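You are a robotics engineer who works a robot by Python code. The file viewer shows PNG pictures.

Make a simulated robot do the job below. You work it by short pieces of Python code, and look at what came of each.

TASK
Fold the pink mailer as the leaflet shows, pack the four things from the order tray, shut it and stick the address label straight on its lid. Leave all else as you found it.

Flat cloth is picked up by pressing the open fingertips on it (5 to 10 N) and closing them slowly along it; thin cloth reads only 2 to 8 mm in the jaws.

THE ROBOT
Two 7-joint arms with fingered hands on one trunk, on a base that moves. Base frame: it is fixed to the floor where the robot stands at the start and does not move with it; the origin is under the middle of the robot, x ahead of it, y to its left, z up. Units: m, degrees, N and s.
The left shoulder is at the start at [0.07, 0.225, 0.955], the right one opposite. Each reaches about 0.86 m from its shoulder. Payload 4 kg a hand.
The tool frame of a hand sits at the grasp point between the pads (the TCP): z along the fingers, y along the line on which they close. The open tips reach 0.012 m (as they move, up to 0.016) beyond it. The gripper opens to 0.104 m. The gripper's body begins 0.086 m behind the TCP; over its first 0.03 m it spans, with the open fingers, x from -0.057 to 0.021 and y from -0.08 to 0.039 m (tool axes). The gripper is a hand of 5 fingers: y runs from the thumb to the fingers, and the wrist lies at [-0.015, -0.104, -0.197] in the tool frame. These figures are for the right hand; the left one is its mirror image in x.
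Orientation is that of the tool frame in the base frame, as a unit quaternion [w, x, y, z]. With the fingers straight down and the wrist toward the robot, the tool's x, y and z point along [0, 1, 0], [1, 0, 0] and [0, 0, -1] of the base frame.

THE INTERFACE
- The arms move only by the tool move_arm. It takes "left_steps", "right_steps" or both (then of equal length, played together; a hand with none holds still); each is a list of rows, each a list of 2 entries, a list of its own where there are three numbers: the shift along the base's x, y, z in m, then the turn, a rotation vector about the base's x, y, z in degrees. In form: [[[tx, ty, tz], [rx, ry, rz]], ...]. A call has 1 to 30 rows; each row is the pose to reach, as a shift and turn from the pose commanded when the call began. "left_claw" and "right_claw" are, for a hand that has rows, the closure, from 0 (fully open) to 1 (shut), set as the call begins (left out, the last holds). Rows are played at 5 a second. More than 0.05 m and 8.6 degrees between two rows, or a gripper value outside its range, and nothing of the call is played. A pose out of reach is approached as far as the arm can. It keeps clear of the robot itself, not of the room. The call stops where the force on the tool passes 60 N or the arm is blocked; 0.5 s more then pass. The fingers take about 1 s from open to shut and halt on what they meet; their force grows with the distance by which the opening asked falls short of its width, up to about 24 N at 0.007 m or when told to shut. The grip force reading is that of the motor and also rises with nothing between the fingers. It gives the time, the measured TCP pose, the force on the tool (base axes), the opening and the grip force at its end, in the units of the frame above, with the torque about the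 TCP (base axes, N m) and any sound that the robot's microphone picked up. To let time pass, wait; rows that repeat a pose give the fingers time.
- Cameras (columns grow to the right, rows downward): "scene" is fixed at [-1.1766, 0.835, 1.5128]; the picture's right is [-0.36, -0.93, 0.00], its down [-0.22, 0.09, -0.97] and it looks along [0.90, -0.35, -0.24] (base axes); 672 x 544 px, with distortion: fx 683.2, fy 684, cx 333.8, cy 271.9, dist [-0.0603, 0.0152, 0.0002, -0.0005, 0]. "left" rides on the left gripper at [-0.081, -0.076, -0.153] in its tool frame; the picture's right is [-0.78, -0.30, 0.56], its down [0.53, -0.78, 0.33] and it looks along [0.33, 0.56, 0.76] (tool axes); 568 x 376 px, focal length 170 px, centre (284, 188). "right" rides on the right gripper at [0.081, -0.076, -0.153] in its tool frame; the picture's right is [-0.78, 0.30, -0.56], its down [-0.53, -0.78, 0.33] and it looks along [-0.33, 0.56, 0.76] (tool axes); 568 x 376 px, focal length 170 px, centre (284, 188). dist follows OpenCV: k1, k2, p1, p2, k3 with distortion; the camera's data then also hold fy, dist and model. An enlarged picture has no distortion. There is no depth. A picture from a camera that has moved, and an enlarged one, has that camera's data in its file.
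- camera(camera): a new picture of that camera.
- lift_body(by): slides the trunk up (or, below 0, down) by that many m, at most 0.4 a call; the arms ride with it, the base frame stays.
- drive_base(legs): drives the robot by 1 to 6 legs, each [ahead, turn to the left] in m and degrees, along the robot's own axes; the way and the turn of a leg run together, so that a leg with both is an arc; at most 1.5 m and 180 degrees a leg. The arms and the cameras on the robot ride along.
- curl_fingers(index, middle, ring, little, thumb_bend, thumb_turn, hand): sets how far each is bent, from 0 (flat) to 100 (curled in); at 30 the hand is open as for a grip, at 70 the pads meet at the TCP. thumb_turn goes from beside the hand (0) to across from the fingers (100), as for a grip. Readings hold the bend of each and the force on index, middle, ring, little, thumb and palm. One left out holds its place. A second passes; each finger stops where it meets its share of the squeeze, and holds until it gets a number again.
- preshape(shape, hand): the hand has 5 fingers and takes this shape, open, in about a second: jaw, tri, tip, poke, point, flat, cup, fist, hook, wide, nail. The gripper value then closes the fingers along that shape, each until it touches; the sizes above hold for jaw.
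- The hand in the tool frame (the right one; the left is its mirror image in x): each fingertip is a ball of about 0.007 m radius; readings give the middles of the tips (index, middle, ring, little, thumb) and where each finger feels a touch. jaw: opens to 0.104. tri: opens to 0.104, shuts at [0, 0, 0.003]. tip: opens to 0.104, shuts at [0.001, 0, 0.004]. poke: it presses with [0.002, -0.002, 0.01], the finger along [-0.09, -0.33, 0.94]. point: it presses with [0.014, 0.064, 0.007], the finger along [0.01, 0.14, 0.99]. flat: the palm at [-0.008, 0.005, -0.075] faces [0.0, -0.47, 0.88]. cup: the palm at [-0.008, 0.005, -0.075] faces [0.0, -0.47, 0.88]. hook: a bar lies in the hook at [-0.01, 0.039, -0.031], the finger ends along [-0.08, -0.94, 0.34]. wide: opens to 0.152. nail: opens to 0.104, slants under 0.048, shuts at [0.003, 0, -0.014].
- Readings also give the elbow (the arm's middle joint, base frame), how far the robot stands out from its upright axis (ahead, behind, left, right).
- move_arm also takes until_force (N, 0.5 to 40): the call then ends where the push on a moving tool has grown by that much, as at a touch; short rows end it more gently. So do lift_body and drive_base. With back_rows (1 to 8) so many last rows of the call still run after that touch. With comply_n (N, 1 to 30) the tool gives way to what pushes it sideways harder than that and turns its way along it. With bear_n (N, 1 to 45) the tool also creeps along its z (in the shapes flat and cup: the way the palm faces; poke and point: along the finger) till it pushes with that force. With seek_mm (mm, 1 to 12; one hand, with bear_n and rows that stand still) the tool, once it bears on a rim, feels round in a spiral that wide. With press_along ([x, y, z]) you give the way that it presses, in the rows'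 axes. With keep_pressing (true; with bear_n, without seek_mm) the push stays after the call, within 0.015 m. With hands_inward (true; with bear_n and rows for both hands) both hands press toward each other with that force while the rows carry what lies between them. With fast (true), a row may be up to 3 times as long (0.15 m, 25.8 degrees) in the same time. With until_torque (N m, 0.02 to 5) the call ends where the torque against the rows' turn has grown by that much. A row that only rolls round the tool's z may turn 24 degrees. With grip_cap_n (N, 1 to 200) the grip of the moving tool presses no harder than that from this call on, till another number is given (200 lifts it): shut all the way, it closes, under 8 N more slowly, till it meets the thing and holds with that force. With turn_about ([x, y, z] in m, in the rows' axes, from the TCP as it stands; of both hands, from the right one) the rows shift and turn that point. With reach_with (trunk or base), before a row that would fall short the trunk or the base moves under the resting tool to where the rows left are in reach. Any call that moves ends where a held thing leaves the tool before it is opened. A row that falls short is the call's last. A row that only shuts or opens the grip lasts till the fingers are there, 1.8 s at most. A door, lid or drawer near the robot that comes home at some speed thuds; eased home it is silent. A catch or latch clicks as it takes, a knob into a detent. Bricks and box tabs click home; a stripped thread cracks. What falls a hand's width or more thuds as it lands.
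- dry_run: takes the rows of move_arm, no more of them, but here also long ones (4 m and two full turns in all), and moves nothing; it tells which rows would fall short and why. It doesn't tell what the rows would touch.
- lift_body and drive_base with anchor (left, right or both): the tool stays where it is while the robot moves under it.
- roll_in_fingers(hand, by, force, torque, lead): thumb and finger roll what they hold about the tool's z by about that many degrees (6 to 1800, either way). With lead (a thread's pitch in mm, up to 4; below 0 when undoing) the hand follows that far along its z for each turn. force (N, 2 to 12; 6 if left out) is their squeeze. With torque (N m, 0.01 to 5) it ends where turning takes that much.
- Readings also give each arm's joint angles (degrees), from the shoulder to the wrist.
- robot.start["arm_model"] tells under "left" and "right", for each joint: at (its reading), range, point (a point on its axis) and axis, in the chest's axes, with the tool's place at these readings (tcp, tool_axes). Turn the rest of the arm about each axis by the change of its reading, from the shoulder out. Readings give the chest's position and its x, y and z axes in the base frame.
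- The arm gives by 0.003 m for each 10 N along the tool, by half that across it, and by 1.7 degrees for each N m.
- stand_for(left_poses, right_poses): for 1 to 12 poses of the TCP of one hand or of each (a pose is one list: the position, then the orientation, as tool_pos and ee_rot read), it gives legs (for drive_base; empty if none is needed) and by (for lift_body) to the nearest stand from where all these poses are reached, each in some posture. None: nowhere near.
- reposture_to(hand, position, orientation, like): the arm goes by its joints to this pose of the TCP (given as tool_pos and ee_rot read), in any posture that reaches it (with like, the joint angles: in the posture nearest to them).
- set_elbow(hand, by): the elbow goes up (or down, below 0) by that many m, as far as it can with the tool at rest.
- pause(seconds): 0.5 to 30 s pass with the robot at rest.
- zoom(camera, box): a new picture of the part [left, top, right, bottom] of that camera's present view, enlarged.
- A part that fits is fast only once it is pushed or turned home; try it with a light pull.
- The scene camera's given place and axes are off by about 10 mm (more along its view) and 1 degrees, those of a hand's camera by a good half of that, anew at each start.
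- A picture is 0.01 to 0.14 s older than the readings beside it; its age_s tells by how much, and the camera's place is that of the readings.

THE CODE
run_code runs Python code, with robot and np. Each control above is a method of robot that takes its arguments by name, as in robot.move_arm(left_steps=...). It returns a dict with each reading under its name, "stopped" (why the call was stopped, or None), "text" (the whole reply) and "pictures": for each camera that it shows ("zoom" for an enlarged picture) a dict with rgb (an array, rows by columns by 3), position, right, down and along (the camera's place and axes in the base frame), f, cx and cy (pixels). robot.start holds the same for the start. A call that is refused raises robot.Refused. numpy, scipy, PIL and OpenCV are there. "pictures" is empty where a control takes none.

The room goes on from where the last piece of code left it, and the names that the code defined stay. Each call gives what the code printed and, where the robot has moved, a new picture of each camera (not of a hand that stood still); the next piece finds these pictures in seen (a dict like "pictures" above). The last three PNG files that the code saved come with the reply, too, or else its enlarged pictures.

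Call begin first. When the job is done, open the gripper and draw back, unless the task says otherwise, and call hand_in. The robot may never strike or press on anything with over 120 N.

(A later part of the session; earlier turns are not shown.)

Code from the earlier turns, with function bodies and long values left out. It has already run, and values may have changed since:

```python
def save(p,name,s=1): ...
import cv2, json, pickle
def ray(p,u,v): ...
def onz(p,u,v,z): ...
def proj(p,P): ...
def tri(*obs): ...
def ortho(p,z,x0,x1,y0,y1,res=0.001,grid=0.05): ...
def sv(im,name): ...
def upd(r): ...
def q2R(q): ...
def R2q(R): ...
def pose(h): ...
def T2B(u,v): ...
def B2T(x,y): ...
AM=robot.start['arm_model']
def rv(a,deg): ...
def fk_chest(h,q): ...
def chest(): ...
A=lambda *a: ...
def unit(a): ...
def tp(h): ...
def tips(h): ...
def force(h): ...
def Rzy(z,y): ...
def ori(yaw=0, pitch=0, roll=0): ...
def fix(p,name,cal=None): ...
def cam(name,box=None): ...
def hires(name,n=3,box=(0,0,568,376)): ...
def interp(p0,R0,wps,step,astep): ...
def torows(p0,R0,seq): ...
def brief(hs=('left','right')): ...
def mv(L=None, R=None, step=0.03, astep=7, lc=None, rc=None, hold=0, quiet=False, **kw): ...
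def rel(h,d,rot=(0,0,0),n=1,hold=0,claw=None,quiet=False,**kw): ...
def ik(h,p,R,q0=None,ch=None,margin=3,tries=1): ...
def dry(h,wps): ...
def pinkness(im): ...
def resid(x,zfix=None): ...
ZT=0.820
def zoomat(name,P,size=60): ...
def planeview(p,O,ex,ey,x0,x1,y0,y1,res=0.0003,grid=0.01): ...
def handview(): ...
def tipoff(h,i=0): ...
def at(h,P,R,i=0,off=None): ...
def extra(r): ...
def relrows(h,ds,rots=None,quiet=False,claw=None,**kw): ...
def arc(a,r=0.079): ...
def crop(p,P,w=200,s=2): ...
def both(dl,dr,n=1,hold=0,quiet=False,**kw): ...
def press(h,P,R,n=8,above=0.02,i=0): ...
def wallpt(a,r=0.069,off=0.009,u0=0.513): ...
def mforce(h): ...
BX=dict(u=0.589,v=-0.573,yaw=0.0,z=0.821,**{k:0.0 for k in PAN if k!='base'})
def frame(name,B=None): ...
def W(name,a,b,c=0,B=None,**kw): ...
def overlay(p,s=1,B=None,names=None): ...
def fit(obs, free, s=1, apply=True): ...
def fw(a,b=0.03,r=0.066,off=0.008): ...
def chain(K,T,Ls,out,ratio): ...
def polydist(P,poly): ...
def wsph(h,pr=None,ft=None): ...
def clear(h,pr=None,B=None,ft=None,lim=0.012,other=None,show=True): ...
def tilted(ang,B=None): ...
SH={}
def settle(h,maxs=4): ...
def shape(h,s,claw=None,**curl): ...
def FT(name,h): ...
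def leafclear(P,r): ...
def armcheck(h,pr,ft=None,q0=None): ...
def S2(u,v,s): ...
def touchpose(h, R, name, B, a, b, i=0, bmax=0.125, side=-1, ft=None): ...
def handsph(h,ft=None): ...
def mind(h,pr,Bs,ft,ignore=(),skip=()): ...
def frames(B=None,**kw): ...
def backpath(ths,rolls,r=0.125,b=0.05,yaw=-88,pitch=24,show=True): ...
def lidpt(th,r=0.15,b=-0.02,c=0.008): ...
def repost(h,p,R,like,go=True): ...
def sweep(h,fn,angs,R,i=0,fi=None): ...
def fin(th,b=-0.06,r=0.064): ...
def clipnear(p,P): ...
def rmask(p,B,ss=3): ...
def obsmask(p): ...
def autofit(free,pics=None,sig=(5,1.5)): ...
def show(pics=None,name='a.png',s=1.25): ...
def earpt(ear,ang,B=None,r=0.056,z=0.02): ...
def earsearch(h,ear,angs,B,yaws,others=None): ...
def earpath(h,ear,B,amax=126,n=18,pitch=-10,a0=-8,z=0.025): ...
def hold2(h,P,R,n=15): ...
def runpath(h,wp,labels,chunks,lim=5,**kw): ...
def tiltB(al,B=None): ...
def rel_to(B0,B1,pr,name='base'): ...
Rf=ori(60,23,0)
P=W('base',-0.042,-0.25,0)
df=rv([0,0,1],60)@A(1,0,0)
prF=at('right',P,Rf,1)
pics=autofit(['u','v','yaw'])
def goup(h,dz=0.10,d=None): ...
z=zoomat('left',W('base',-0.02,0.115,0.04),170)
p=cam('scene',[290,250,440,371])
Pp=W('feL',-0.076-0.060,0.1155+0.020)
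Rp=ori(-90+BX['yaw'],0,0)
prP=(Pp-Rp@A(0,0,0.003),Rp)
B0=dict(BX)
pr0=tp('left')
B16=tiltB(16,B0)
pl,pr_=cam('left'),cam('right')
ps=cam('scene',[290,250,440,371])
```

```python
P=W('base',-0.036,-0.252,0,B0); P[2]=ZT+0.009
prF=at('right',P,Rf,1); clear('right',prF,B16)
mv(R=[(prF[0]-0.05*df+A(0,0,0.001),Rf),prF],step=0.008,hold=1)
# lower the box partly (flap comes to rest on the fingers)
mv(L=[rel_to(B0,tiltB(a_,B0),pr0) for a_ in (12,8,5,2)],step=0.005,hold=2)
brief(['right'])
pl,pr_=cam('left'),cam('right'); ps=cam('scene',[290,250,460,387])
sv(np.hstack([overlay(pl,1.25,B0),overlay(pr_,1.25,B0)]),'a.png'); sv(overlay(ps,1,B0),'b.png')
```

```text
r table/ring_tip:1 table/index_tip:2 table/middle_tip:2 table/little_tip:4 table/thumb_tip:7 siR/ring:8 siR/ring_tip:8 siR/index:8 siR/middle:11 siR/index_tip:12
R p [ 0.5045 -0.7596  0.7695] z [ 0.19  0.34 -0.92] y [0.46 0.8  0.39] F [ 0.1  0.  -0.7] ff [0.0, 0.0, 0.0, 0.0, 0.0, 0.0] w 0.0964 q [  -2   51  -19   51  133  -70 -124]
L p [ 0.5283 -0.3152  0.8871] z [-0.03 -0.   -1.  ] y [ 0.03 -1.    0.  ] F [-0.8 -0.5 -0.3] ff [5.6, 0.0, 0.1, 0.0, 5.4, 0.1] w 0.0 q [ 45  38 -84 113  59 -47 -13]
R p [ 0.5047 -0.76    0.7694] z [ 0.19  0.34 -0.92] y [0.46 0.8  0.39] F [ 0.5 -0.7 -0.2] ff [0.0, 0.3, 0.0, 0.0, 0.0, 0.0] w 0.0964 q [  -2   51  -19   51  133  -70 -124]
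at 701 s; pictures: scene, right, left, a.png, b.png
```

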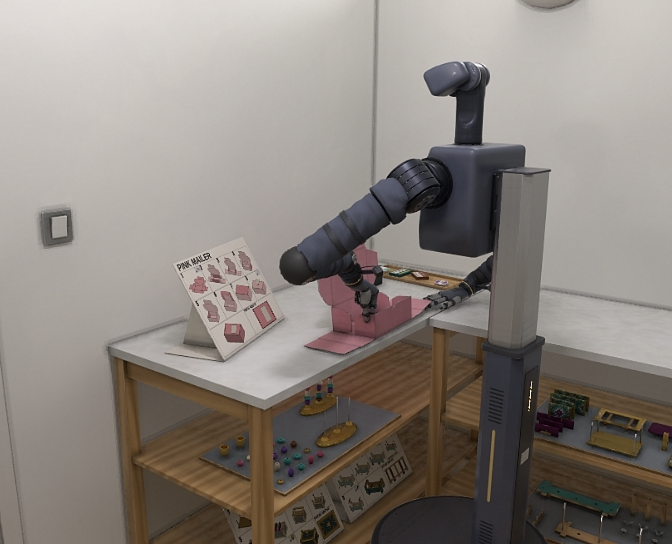

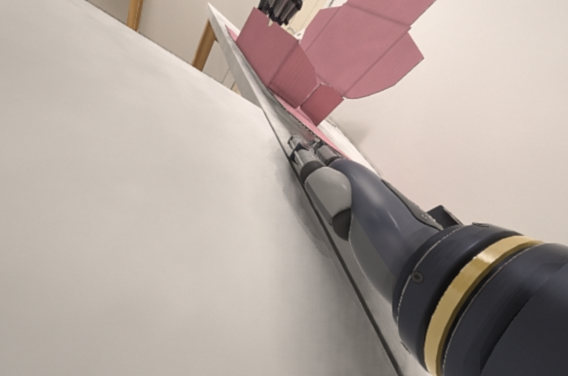

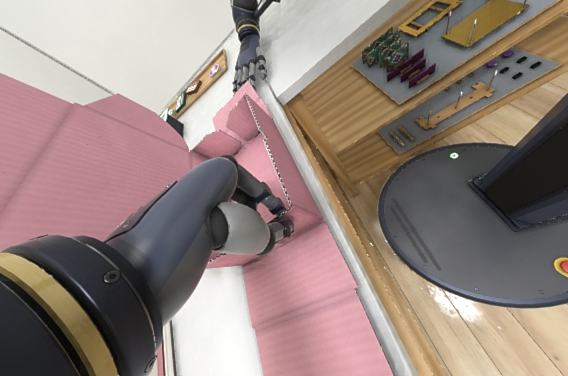

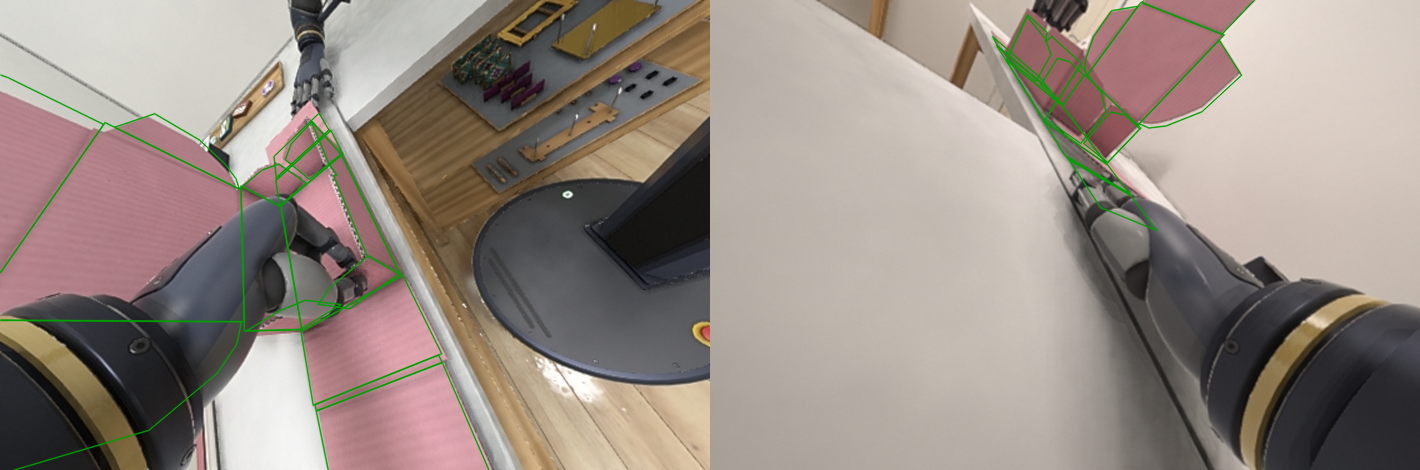

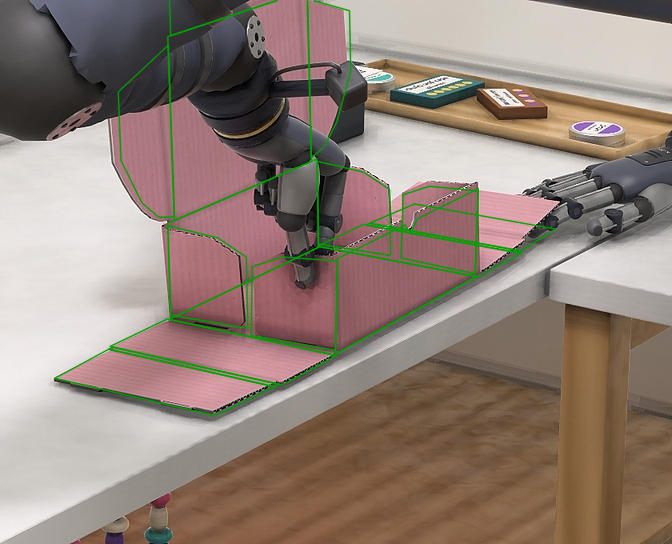

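```python
mv(L=[pr0],step=0.005,quiet=True)
rel('left',[0,0,0],claw=0.6,hold=4,quiet=True); settle('left')
goup('left',0.05)
rel('left',[0,0,0],claw=0.3,hold=3,quiet=True); settle('left')
BX['soR']=7
pics=autofit(['u','v','yaw','soR','back','rol'])
BX['rol']=0
RLh=ori(-88+BX['yaw'],0,0); Ph=W('base',-0.012,0.042,0.011)
clear('left',(Ph,RLh),lim=0.02)
hold2('left',Ph,RLh)
pics=autofit(['u','v','yaw','soR','back']); show(pics)
```

```text
{'u': 0.5876, 'v': -0.4272, 'yaw': 1.7, 'soR': 8.6, 'back': 87.7, 'rol': -1.1} rms 0.175
l base/thumb_tip:-1 base/index_tip:-1 table/thumb_tip:1 table/index_tip:1 base/index:16
STOPPED stopped in row 7 (left hand): the force on the tool changed by as much as was asked; the commanded pose now lies on the row's line, as far along as the tool got
L p [ 0.5737 -0.3857  0.8335] z [-0.  0. -1.] y [ 0.06 -1.   -0.  ] F [-1.6  3.4 15.3] ff [7.6, 0.0, 0.0, 0.1, 7.4, 0.0] w 0.074 q [ 44  23 -84  92  57 -43 -17]
{'u': 0.5878, 'v': -0.4279, 'yaw': 2.1, 'soR': 9.6, 'back': 87.1} rms 0.122
at 714 s; pictures: scene, right, left, a.png
```

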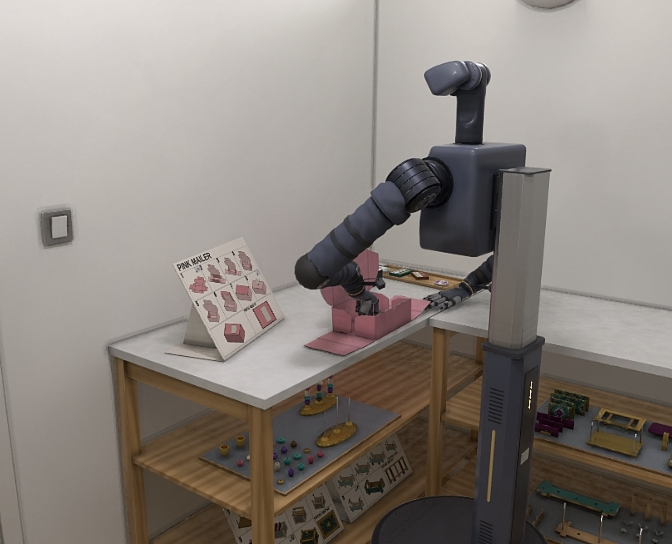

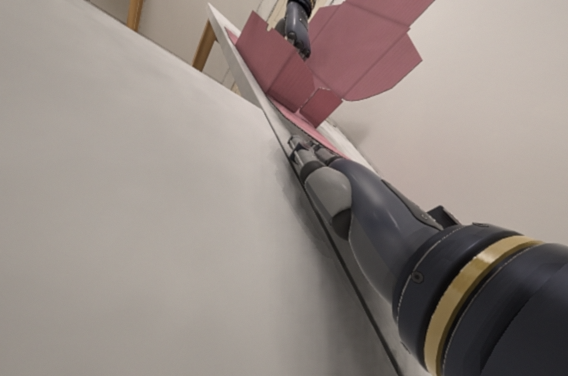

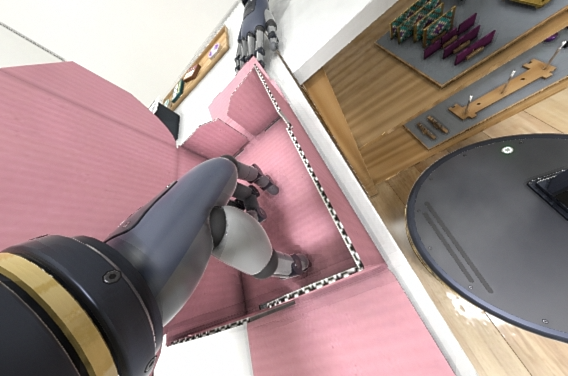

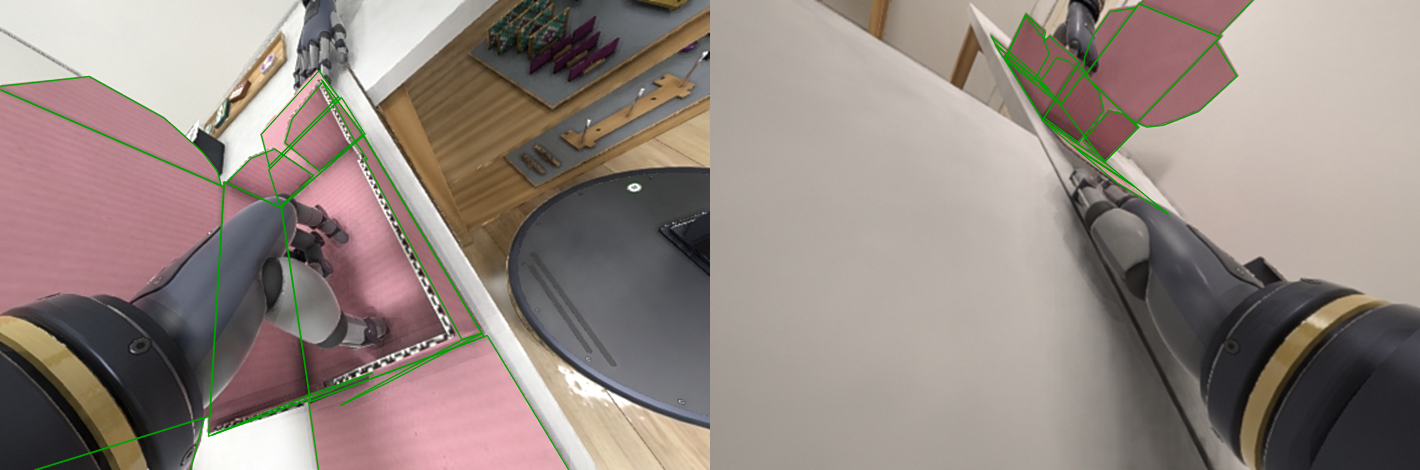

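```python
def sidepath(h,ths,B,ft=None):
    s=-1 if h=='right' else 1; S='R' if h=='right' else 'L'; out=[]
    for th in ths:
        yw=np.interp(th,[10,60],[60,86]); pt=np.interp(th,[10,40,90],[23,24,24]); a=np.interp(th,[10,60],[-0.036,-0.008]); r=np.interp(th,[10,40,90],[0.14,0.135,0.115])
        R=ori(-s*yw+(B['yaw'] if th>30 else 0),pt,0); Bt=dict(B); Bt['so'+S]=th
        pr,nm,q=touchpose(h,R,'so'+S,Bt,a,s*(0.1175+r),1,0.281,-1,ft)
        out.append((pr,nm,q))
    return out
ths=np.arange(12,91,4.1)
o=sidepath('right',ths,BX); q0=None
for th,(pr,nm,q) in list(zip(ths,o))[::3]+[(ths[-1],o[-1])]:
    print(round(th),nm,np.round(q,3)); clear('right',pr,dict(BX,soR=th),other=wsph('left')); q0=armcheck('right',pr,q0=q0)
print(tp('right')[0],o[0][0][0])
```

```text
12 index [-0.071 -0.278  0.011]
r siR/index:0 siR/index_tip:2 table/ring_tip:3 table/middle_tip:4 table/index_tip:5 table/little_tip:6 siR/middle_tip:9 siR/middle:9 other/middle_tip/index:238
r ik 0.0001 [   1   50  -21   47  132  -73 -125] elbow [ 0.24 -0.78  1.11] wrist [ 0.44 -0.92  0.91] leaf 0.467 0.686 forearm z 0.041
24 index [-0.059 -0.273  0.004]
r siR/index:0 siR/index_tip:0 siR/middle_tip:5 siR/middle:8 other/middle_tip/index:227
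r ik 0.0000 [   5   53  -23   51  130  -77 -122] elbow [ 0.25 -0.8   1.12] wrist [ 0.47 -0.92  0.94] leaf 0.457 0.675 forearm z 0.074
37 middle_tip [-0.021 -0.253  0.   ]
r siR/middle_tip:0 siR/index_tip:2 siR/index:2 siR/middle:8 siR/ring_tip:10 other/middle_tip/index:211
r ik 0.0000 [  12   53  -26   52  126  -83 -120] elbow [ 0.28 -0.8   1.13] wrist [ 0.52 -0.92  0.97] leaf 0.444 0.653 forearm z 0.102
49 middle_tip [-0.014 -0.249  0.   ]
r siR/middle_tip:0 siR/index_tip:5 siR/index:9 siR/ring_tip:11 other/middle_tip/index:193
r ik 0.0001 [  17   53  -29   54  123  -87 -118] elbow [ 0.3  -0.8   1.13] wrist [ 0.55 -0.9   0.99] leaf 0.425 0.627 forearm z 0.121
61 middle_tip [-0.008 -0.244  0.   ]
r siR/middle_tip:0 siR/index_tip:9 siR/ring_tip:11 other/middle_tip/index:172
r ik 0.0001 [  22   51  -32   55  120  -89 -116] elbow [ 0.31 -0.79  1.13] wrist [ 0.58 -0.88  1.  ] leaf 0.404 0.596 forearm z 0.134
74 middle_tip [-0.008 -0.239 -0.   ]
r siR/middle_tip:0 siR/index_tip:9 siR/ring_tip:12 other/middle_tip/index:151
r ik 0.0000 [  19   52  -31   63  121  -85 -112] elbow [ 0.3  -0.8   1.13] wrist [ 0.58 -0.85  1.01] leaf 0.388 0.577 forearm z 0.141
86 middle_tip [-0.008 -0.234  0.   ]
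r siR/middle_tip:0 siR/index_tip:10 siR/ring_tip:12 other/middle_tip/index:128
r ik 0.0000 [  17   52  -32   69  120  -81 -109] elbow [ 0.3  -0.8   1.13] wrist [ 0.58 -0.83  1.01] leaf 0.372 0.557 forearm z 0.142
90 middle_tip [-0.008 -0.233 -0.   ]
r siR/middle_tip:0 siR/index_tip:10 siR/ring_tip:12 other/middle_tip/index:120
r ik 0.0000 [  16   52  -32   70  120  -80 -108] elbow [ 0.29 -0.79  1.13] wrist [ 0.58 -0.82  1.01] leaf 0.366 0.550 forearm z 0.142
[ 0.5039 -0.7596  0.77  ] [ 0.5091 -0.7619  0.7705]
at 714 s; pictures: none, as the robot has not moved
```

```python
wp=[x[0] for x in o]
i=runpath('right',wp,ths,(3,6,9,13),lim=5)
BX['soR']=ths[i-1]
pics=autofit(['soR','spR']); show(pics)
ps=cam('scene',[290,230,460,367]); sv(overlay(ps,1),'b.png')
```

```text
20 [ 0.1 -0.1 -0.4] [0.7, 0.0, 0.0, 0.0, 0.1, 0.0] other [-0.5 -0.  15.3]
33 [ 0.4 -1.  -1. ] [0.1, 0.9, 0.0, 0.1, 0.0, 0.0] other [-1.7  1.2 13.5]
45 [-0.8 -1.  -0.7] [0.1, 1.0, 0.1, 0.0, 0.0, 0.1] other [-0.4  1.4 15.4]
61 [-0.3 -0.7 -0.2] [0.0, 0.9, 0.1, 0.1, 0.0, 0.1] other [-0.3 -0.4 14.7]
{'soR': 60.3, 'spR': 7.4} rms 0.232
at 722 s; pictures: scene, right, a.png, b.png
```

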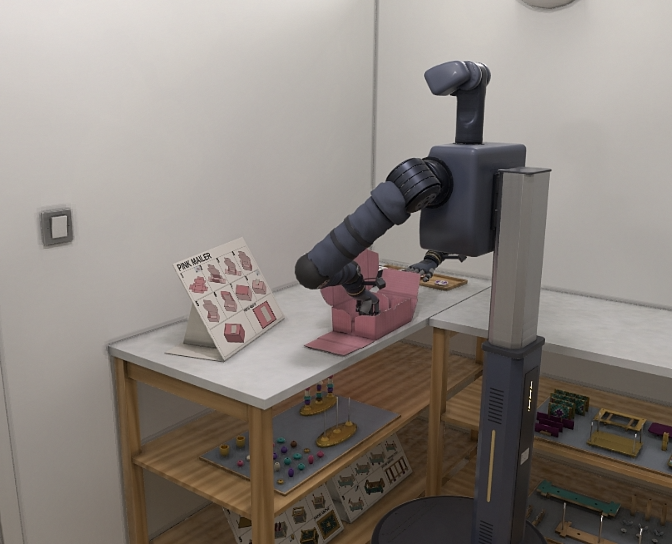

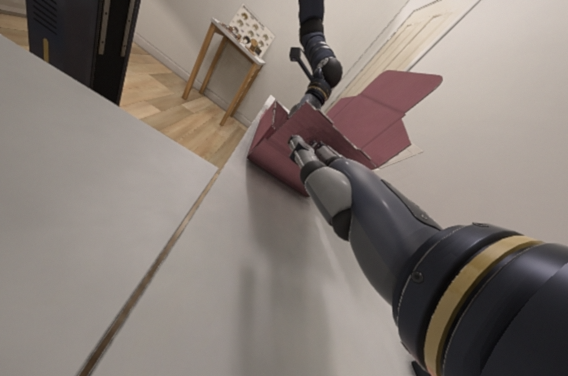

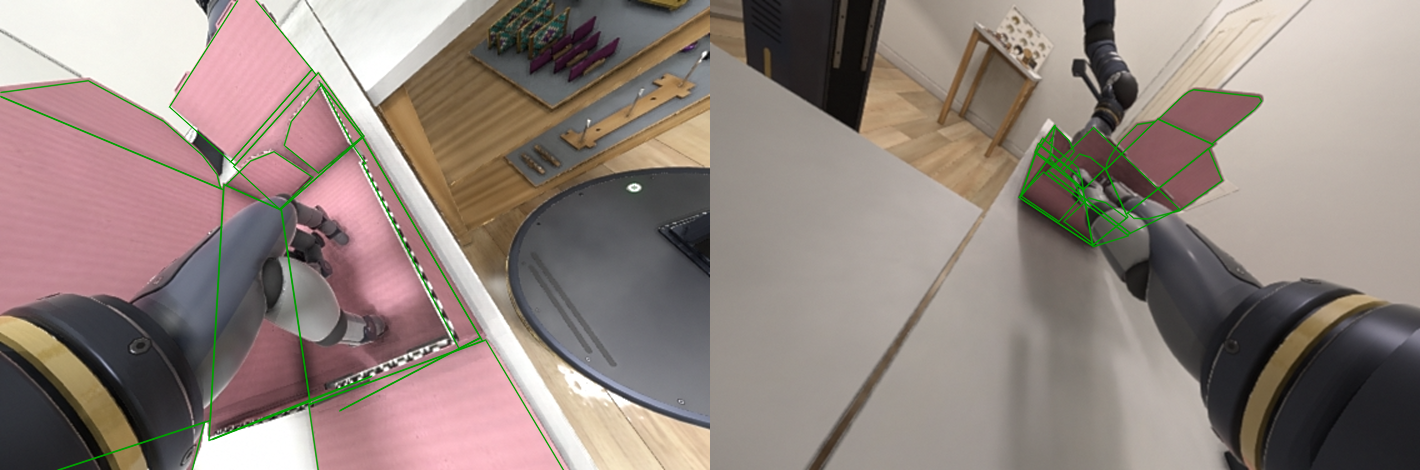

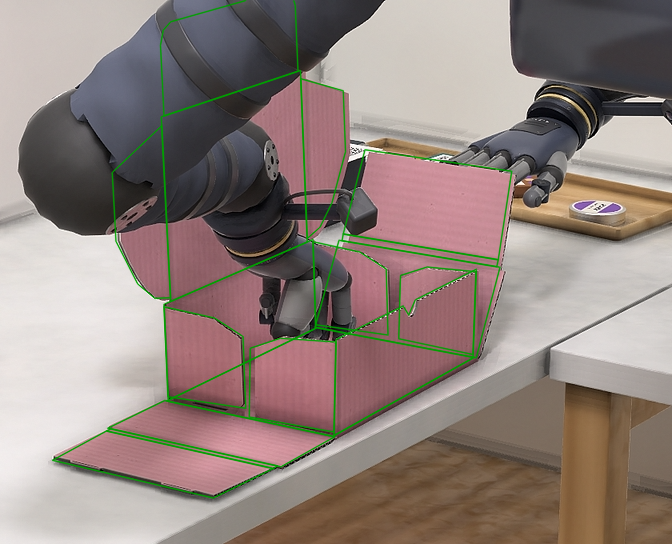

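```python
i=runpath('right',wp[13:],ths[13:],(3,5,7),lim=5)
def flappt(S,phi,r,a=-0.005,off=0.0085,B=None,so=90):
    s=1 if S=='L' else -1; kw={'so'+S:so,'sp'+S:phi/2,'si'+S:phi/2}
    return W('si'+S,a,s*(0.203+r),-off,B,**kw)
Rf2=ori(88,24,0); phis=np.arange(0,41,5)
wp2=[at('right',flappt('R',f,r),Rf2,1) for f,r in zip(phis,np.linspace(0.035,0.05,len(phis)))]
for f,pr in list(zip(phis,wp2))[::4]: clear('right',pr,dict(BX,soR=90,spR=f/2,siR=f/2),other=wsph('left'))
i=runpath('right',wp2,phis,(2,4,6,9),lim=5)
BX.update(soR=89,spR=20,siR=20)
pics=autofit(['soR','spR']); show(pics)
ps=cam('scene',[350,265,430,330]); sv(np.hstack([ps['rgb'].astype(np.uint8),overlay(ps,1)]),'b.png')
```

```text
74 [ 0.1 -0.9 -0.2] [0.0, 0.9, 0.0, 0.0, 0.0, 0.0] other [-0.  -0.6 14.2]
82 [ 0.3 -0.6  0.2] [0.0, 0.8, 0.0, 0.0, 0.2, 0.1] other [ 0.3 -1.9 14.3]
90 [-0.  -0.8 -0.1] [0.1, 1.0, 0.0, 0.1, 0.0, 0.1] other [-0.  -0.9 14.8]
r siR/middle_tip:1 siR/index_tip:10 siR/ring_tip:11 other/middle_tip/middle:121
r siR/middle_tip:0 siR/index_tip:8 siR/ring_tip:9 other/middle_tip/middle:107
r siR/middle_tip:1 siR/index_tip:5 siR/ring_tip:6 other/middle_tip/middle:88
5 [ 0.1 -1.3  0.8] [0.1, 1.3, 0.0, 0.0, 0.1, 0.1] other [-0.  -1.3 14.8]
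15 [-0.  -1.3  0.6] [0.0, 1.6, 0.1, 0.1, 0.0, 0.1] other [ 0.7 -1.7 14.8]
25 [ 0.1 -2.   0.2] [0.0, 1.8, 0.0, 0.0, 0.0, 0.0] other [ 0.8 -2.  13.8]
40 [ 1.1 -1.9  1.5] [0.0, 2.4, 0.1, 0.0, 0.0, 0.0] other [ 0.1 -1.7 14.3]
{'soR': 87.0, 'spR': 27.0} rms 0.247
at 732 s; pictures: scene, right, a.png, b.png
```

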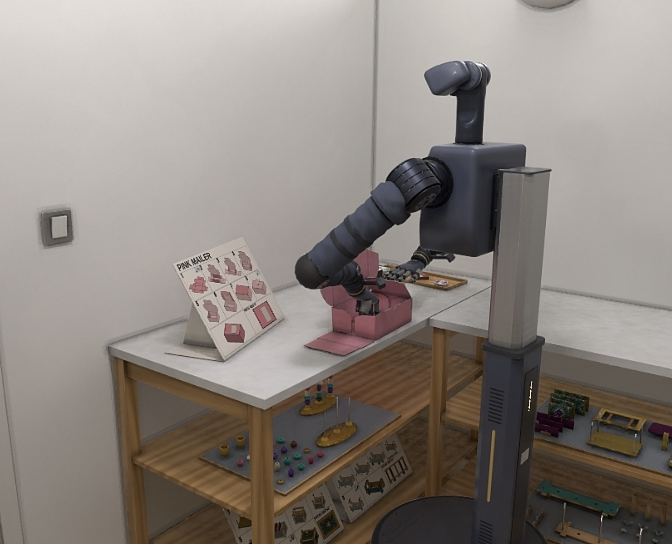

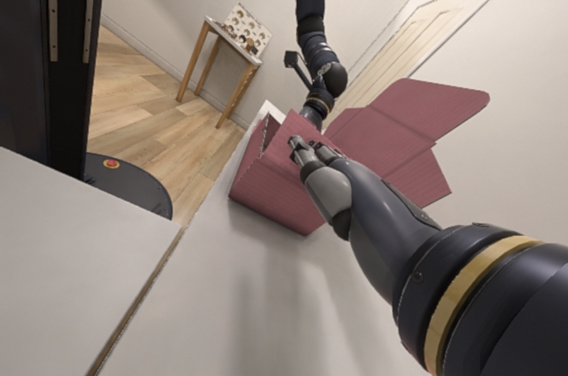

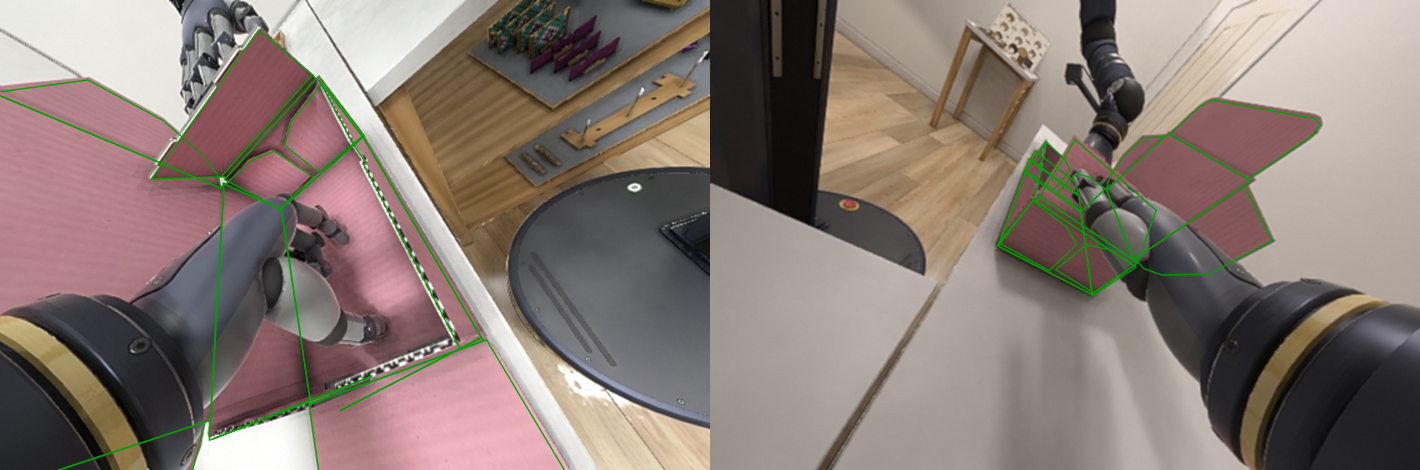

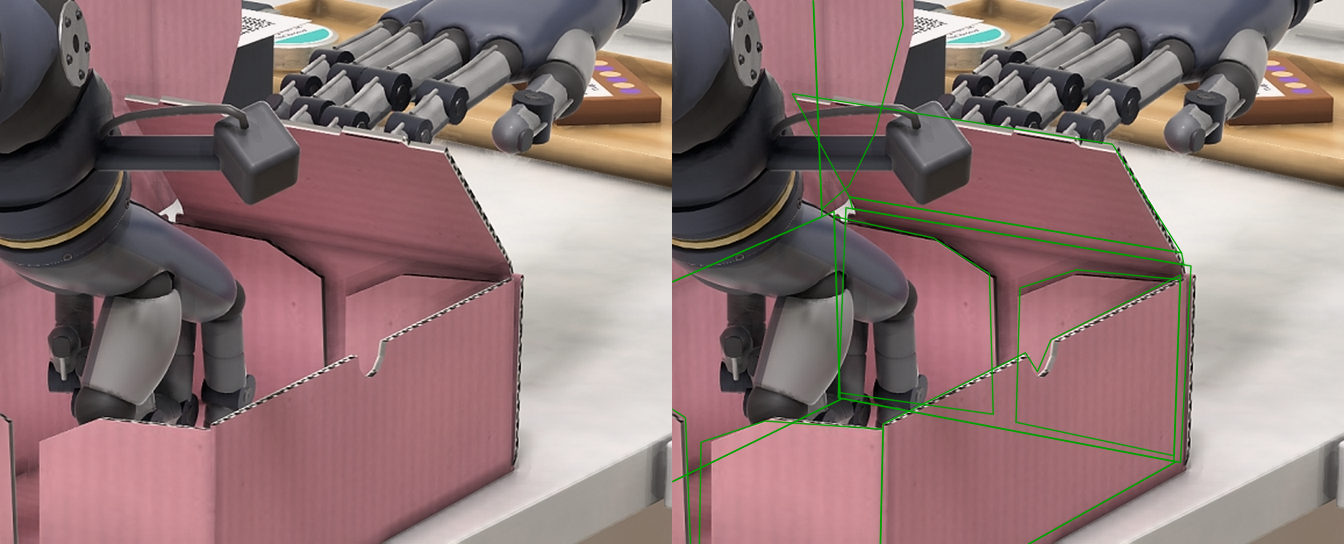

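```python
phis=np.arange(45,91,5)
wp3=[at('right',flappt('R',f,r),Rf2,1) for f,r in zip(phis,np.linspace(0.052,0.058,len(phis)))]
for f,pr in list(zip(phis,wp3))[::3]: clear('right',pr,dict(BX,soR=90,spR=f/2,siR=f/2),other=wsph('left'))
clear('left',None,dict(BX,soR=90,spR=45,siR=45),lim=0.04)
i=runpath('right',wp3,phis,(3,6,8,10),lim=6)
BX.update(soR=89,spR=45,siR=45)
z=zoomat('left',W('base',0,-0.105,0.07),150)
sv(np.hstack([cv2.resize(z['rgb'].astype(np.uint8),None,fx=1.5,fy=1.5,interpolation=cv2.INTER_CUBIC),overlay(z,1.5,None,['soR','spR','siR'])]),'a.png')
z=zoomat('right',W('base',-0.06,-0.115,0.075),95)
sv(np.hstack([cv2.resize(z['rgb'].astype(np.uint8),None,fx=1.5,fy=1.5,interpolation=cv2.INTER_CUBIC),overlay(z,1.5,None,['soR','spR','siR'])]),'b.png')
ps=cam('scene',[350,265,430,330]); sv(np.hstack([ps['rgb'].astype(np.uint8),overlay(ps,1)]),'c.png')
```

```text
r siR/middle_tip:1 siR/index_tip:7 siR/ring_tip:8 other/middle_tip/middle:83
r siR/middle_tip:1 siR/ring_tip:5 siR/index_tip:5 other/middle_tip/middle:69
r siR/middle_tip:0 siR/ring_tip:3 siR/index_tip:3 siR/middle:11 other/middle_tip/middle:56
r siR/ring_tip:0 siR/middle_tip:0 siR/index_tip:1 siR/little_tip:3 siR/thumb_tip:5 spR/thumb_tip:6 siR/middle:6 siR/ring:8 soR/thumb_tip:10 siR/index:11 other/middle_tip/index:46
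l base/thumb_tip:1 base/index_tip:1 table/thumb_tip:3 table/index_tip:3 base/index:18 table/index:20 base/thumb:23 beL/thumb_tip:26 soL/thumb_tip:26 feL/thumb_tip:29 beL/thumb:29 siR/index:31 feL/thumb:32 lid/palm:35 siR/middle:36 base/middle:37 base/middle_tip:38 back/palm:38 lid/little:38 base/ring:39 duL/wrist:39 back/little:40 soL/thumb:40 siR/ring:40
55 [-0.9 -1.8  1.4] [0.0, 1.7, 0.0, 0.0, 0.0, 0.0] other [ 0.5 -1.1 14.6]
70 [ 0.6 -1.   2.2] [0.0, 2.0, 0.0, 0.0, 0.0, 0.0] other [ 0.8 -2.4 14.4]
80 [0.  0.3 1.9] [0.0, 1.9, 0.0, 0.0, 0.0, 0.0] other [ 0.6 -1.7 14.1]
90 [-0.3 -0.7  1.7] [0.1, 1.3, 0.1, 0.0, 0.0, 0.0] other [ 0.4 -1.1 14.2]
at 738 s; pictures: scene, right, a.png, b.png, c.png
```

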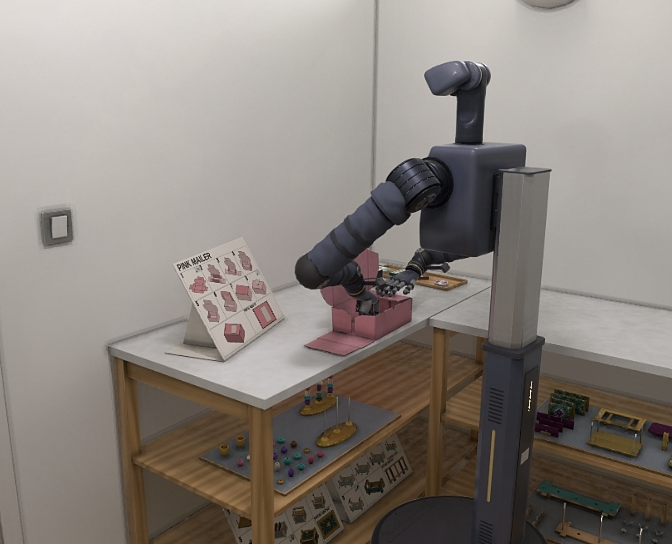

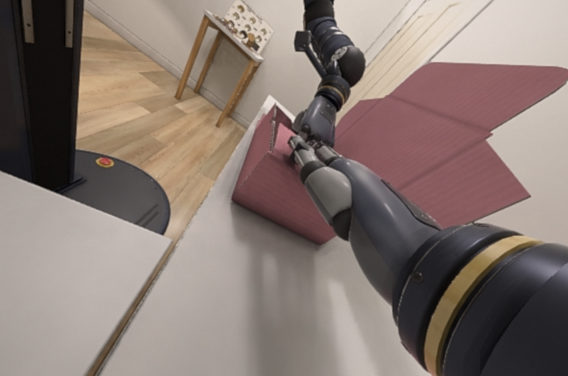

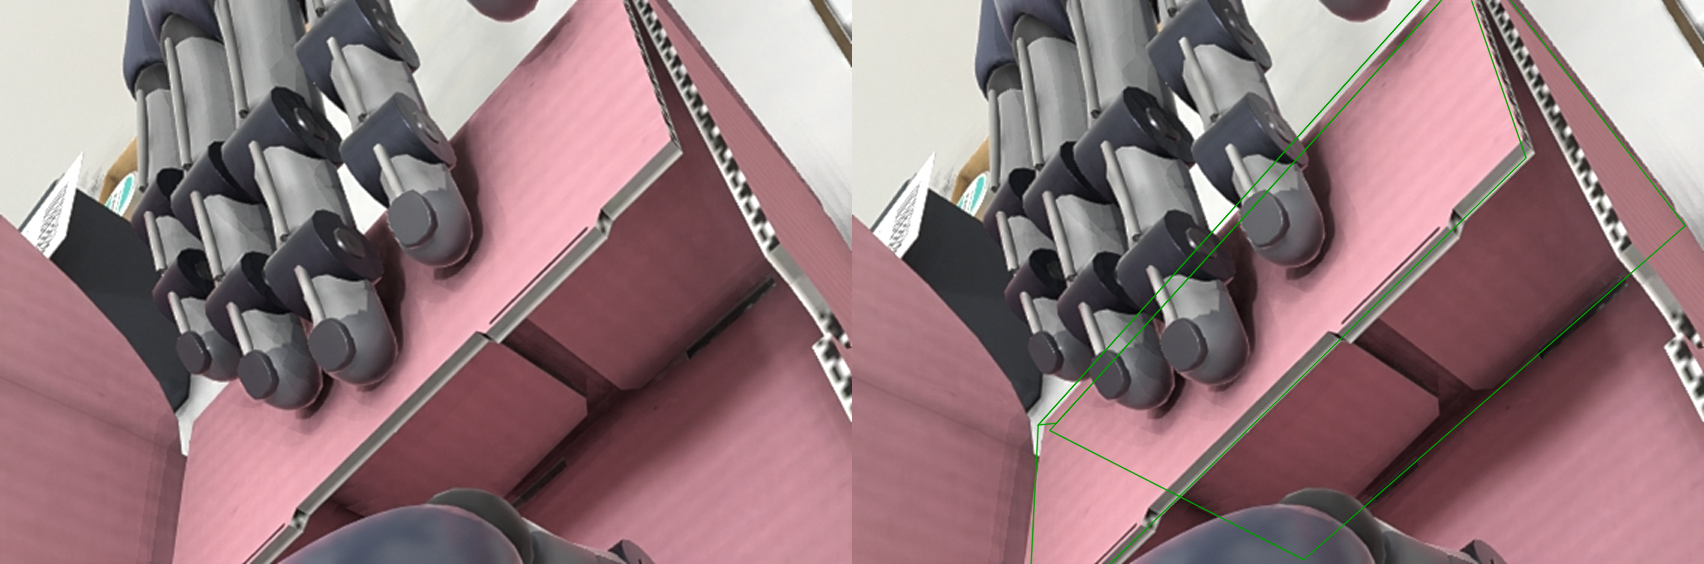

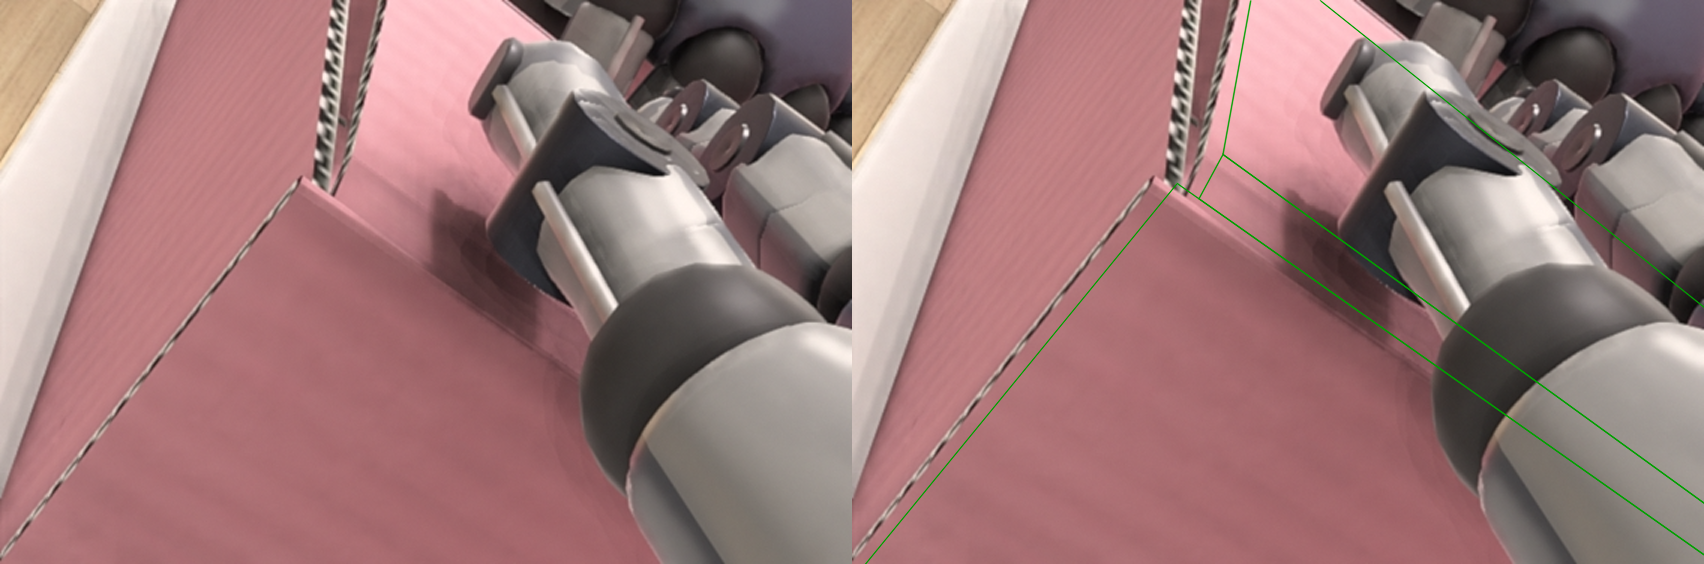

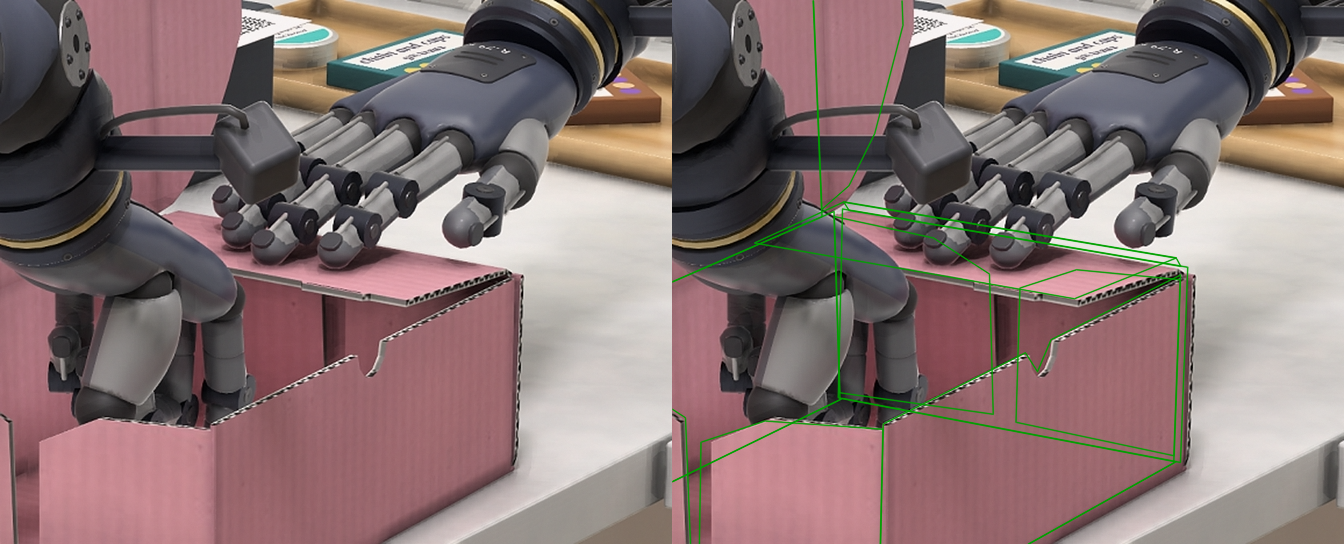

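```python
mv(R=wp3[::-1][1:]+wp2[::-1][:5],step=0.008,quiet=True)
p,R=tp('right')
mv(R=[(p+A(0,-0.04,0.0),R),(p+A(0,-0.10,0.03),R)],step=0.015,hold=1)
SH['jaw0']=shape('right','jaw',claw=0); print(SH['jaw0'])
BX.update(soR=58,spR=45,siR=2)
pics=autofit(['soR','spR']); show(pics)
ps=cam('scene',[350,265,430,330]); sv(np.hstack([ps['rgb'].astype(np.uint8),overlay(ps,1)]),'c.png')
```

```text
R p [ 0.5716 -0.7276  0.9164] z [ 0.01  0.41 -0.91] y [0.03 0.91 0.41] F [-0.3 -0.3 -0.7] ff [0.0, 0.1, 0.0, 0.1, 0.1, 0.0] w 0.0001 q [  21   56  -28   61  122  -92 -111]
[[ 0.0056  0.0591  0.0034]
 [-0.0115  0.0599  0.0035]
 [-0.0276  0.0598 -0.0003]
 [-0.0432  0.0559 -0.018 ]
 [ 0.0002 -0.0607  0.0016]]
{'soR': 65.2, 'spR': 45.2} rms 0.227
at 747 s; pictures: scene, right, a.png, c.png
```

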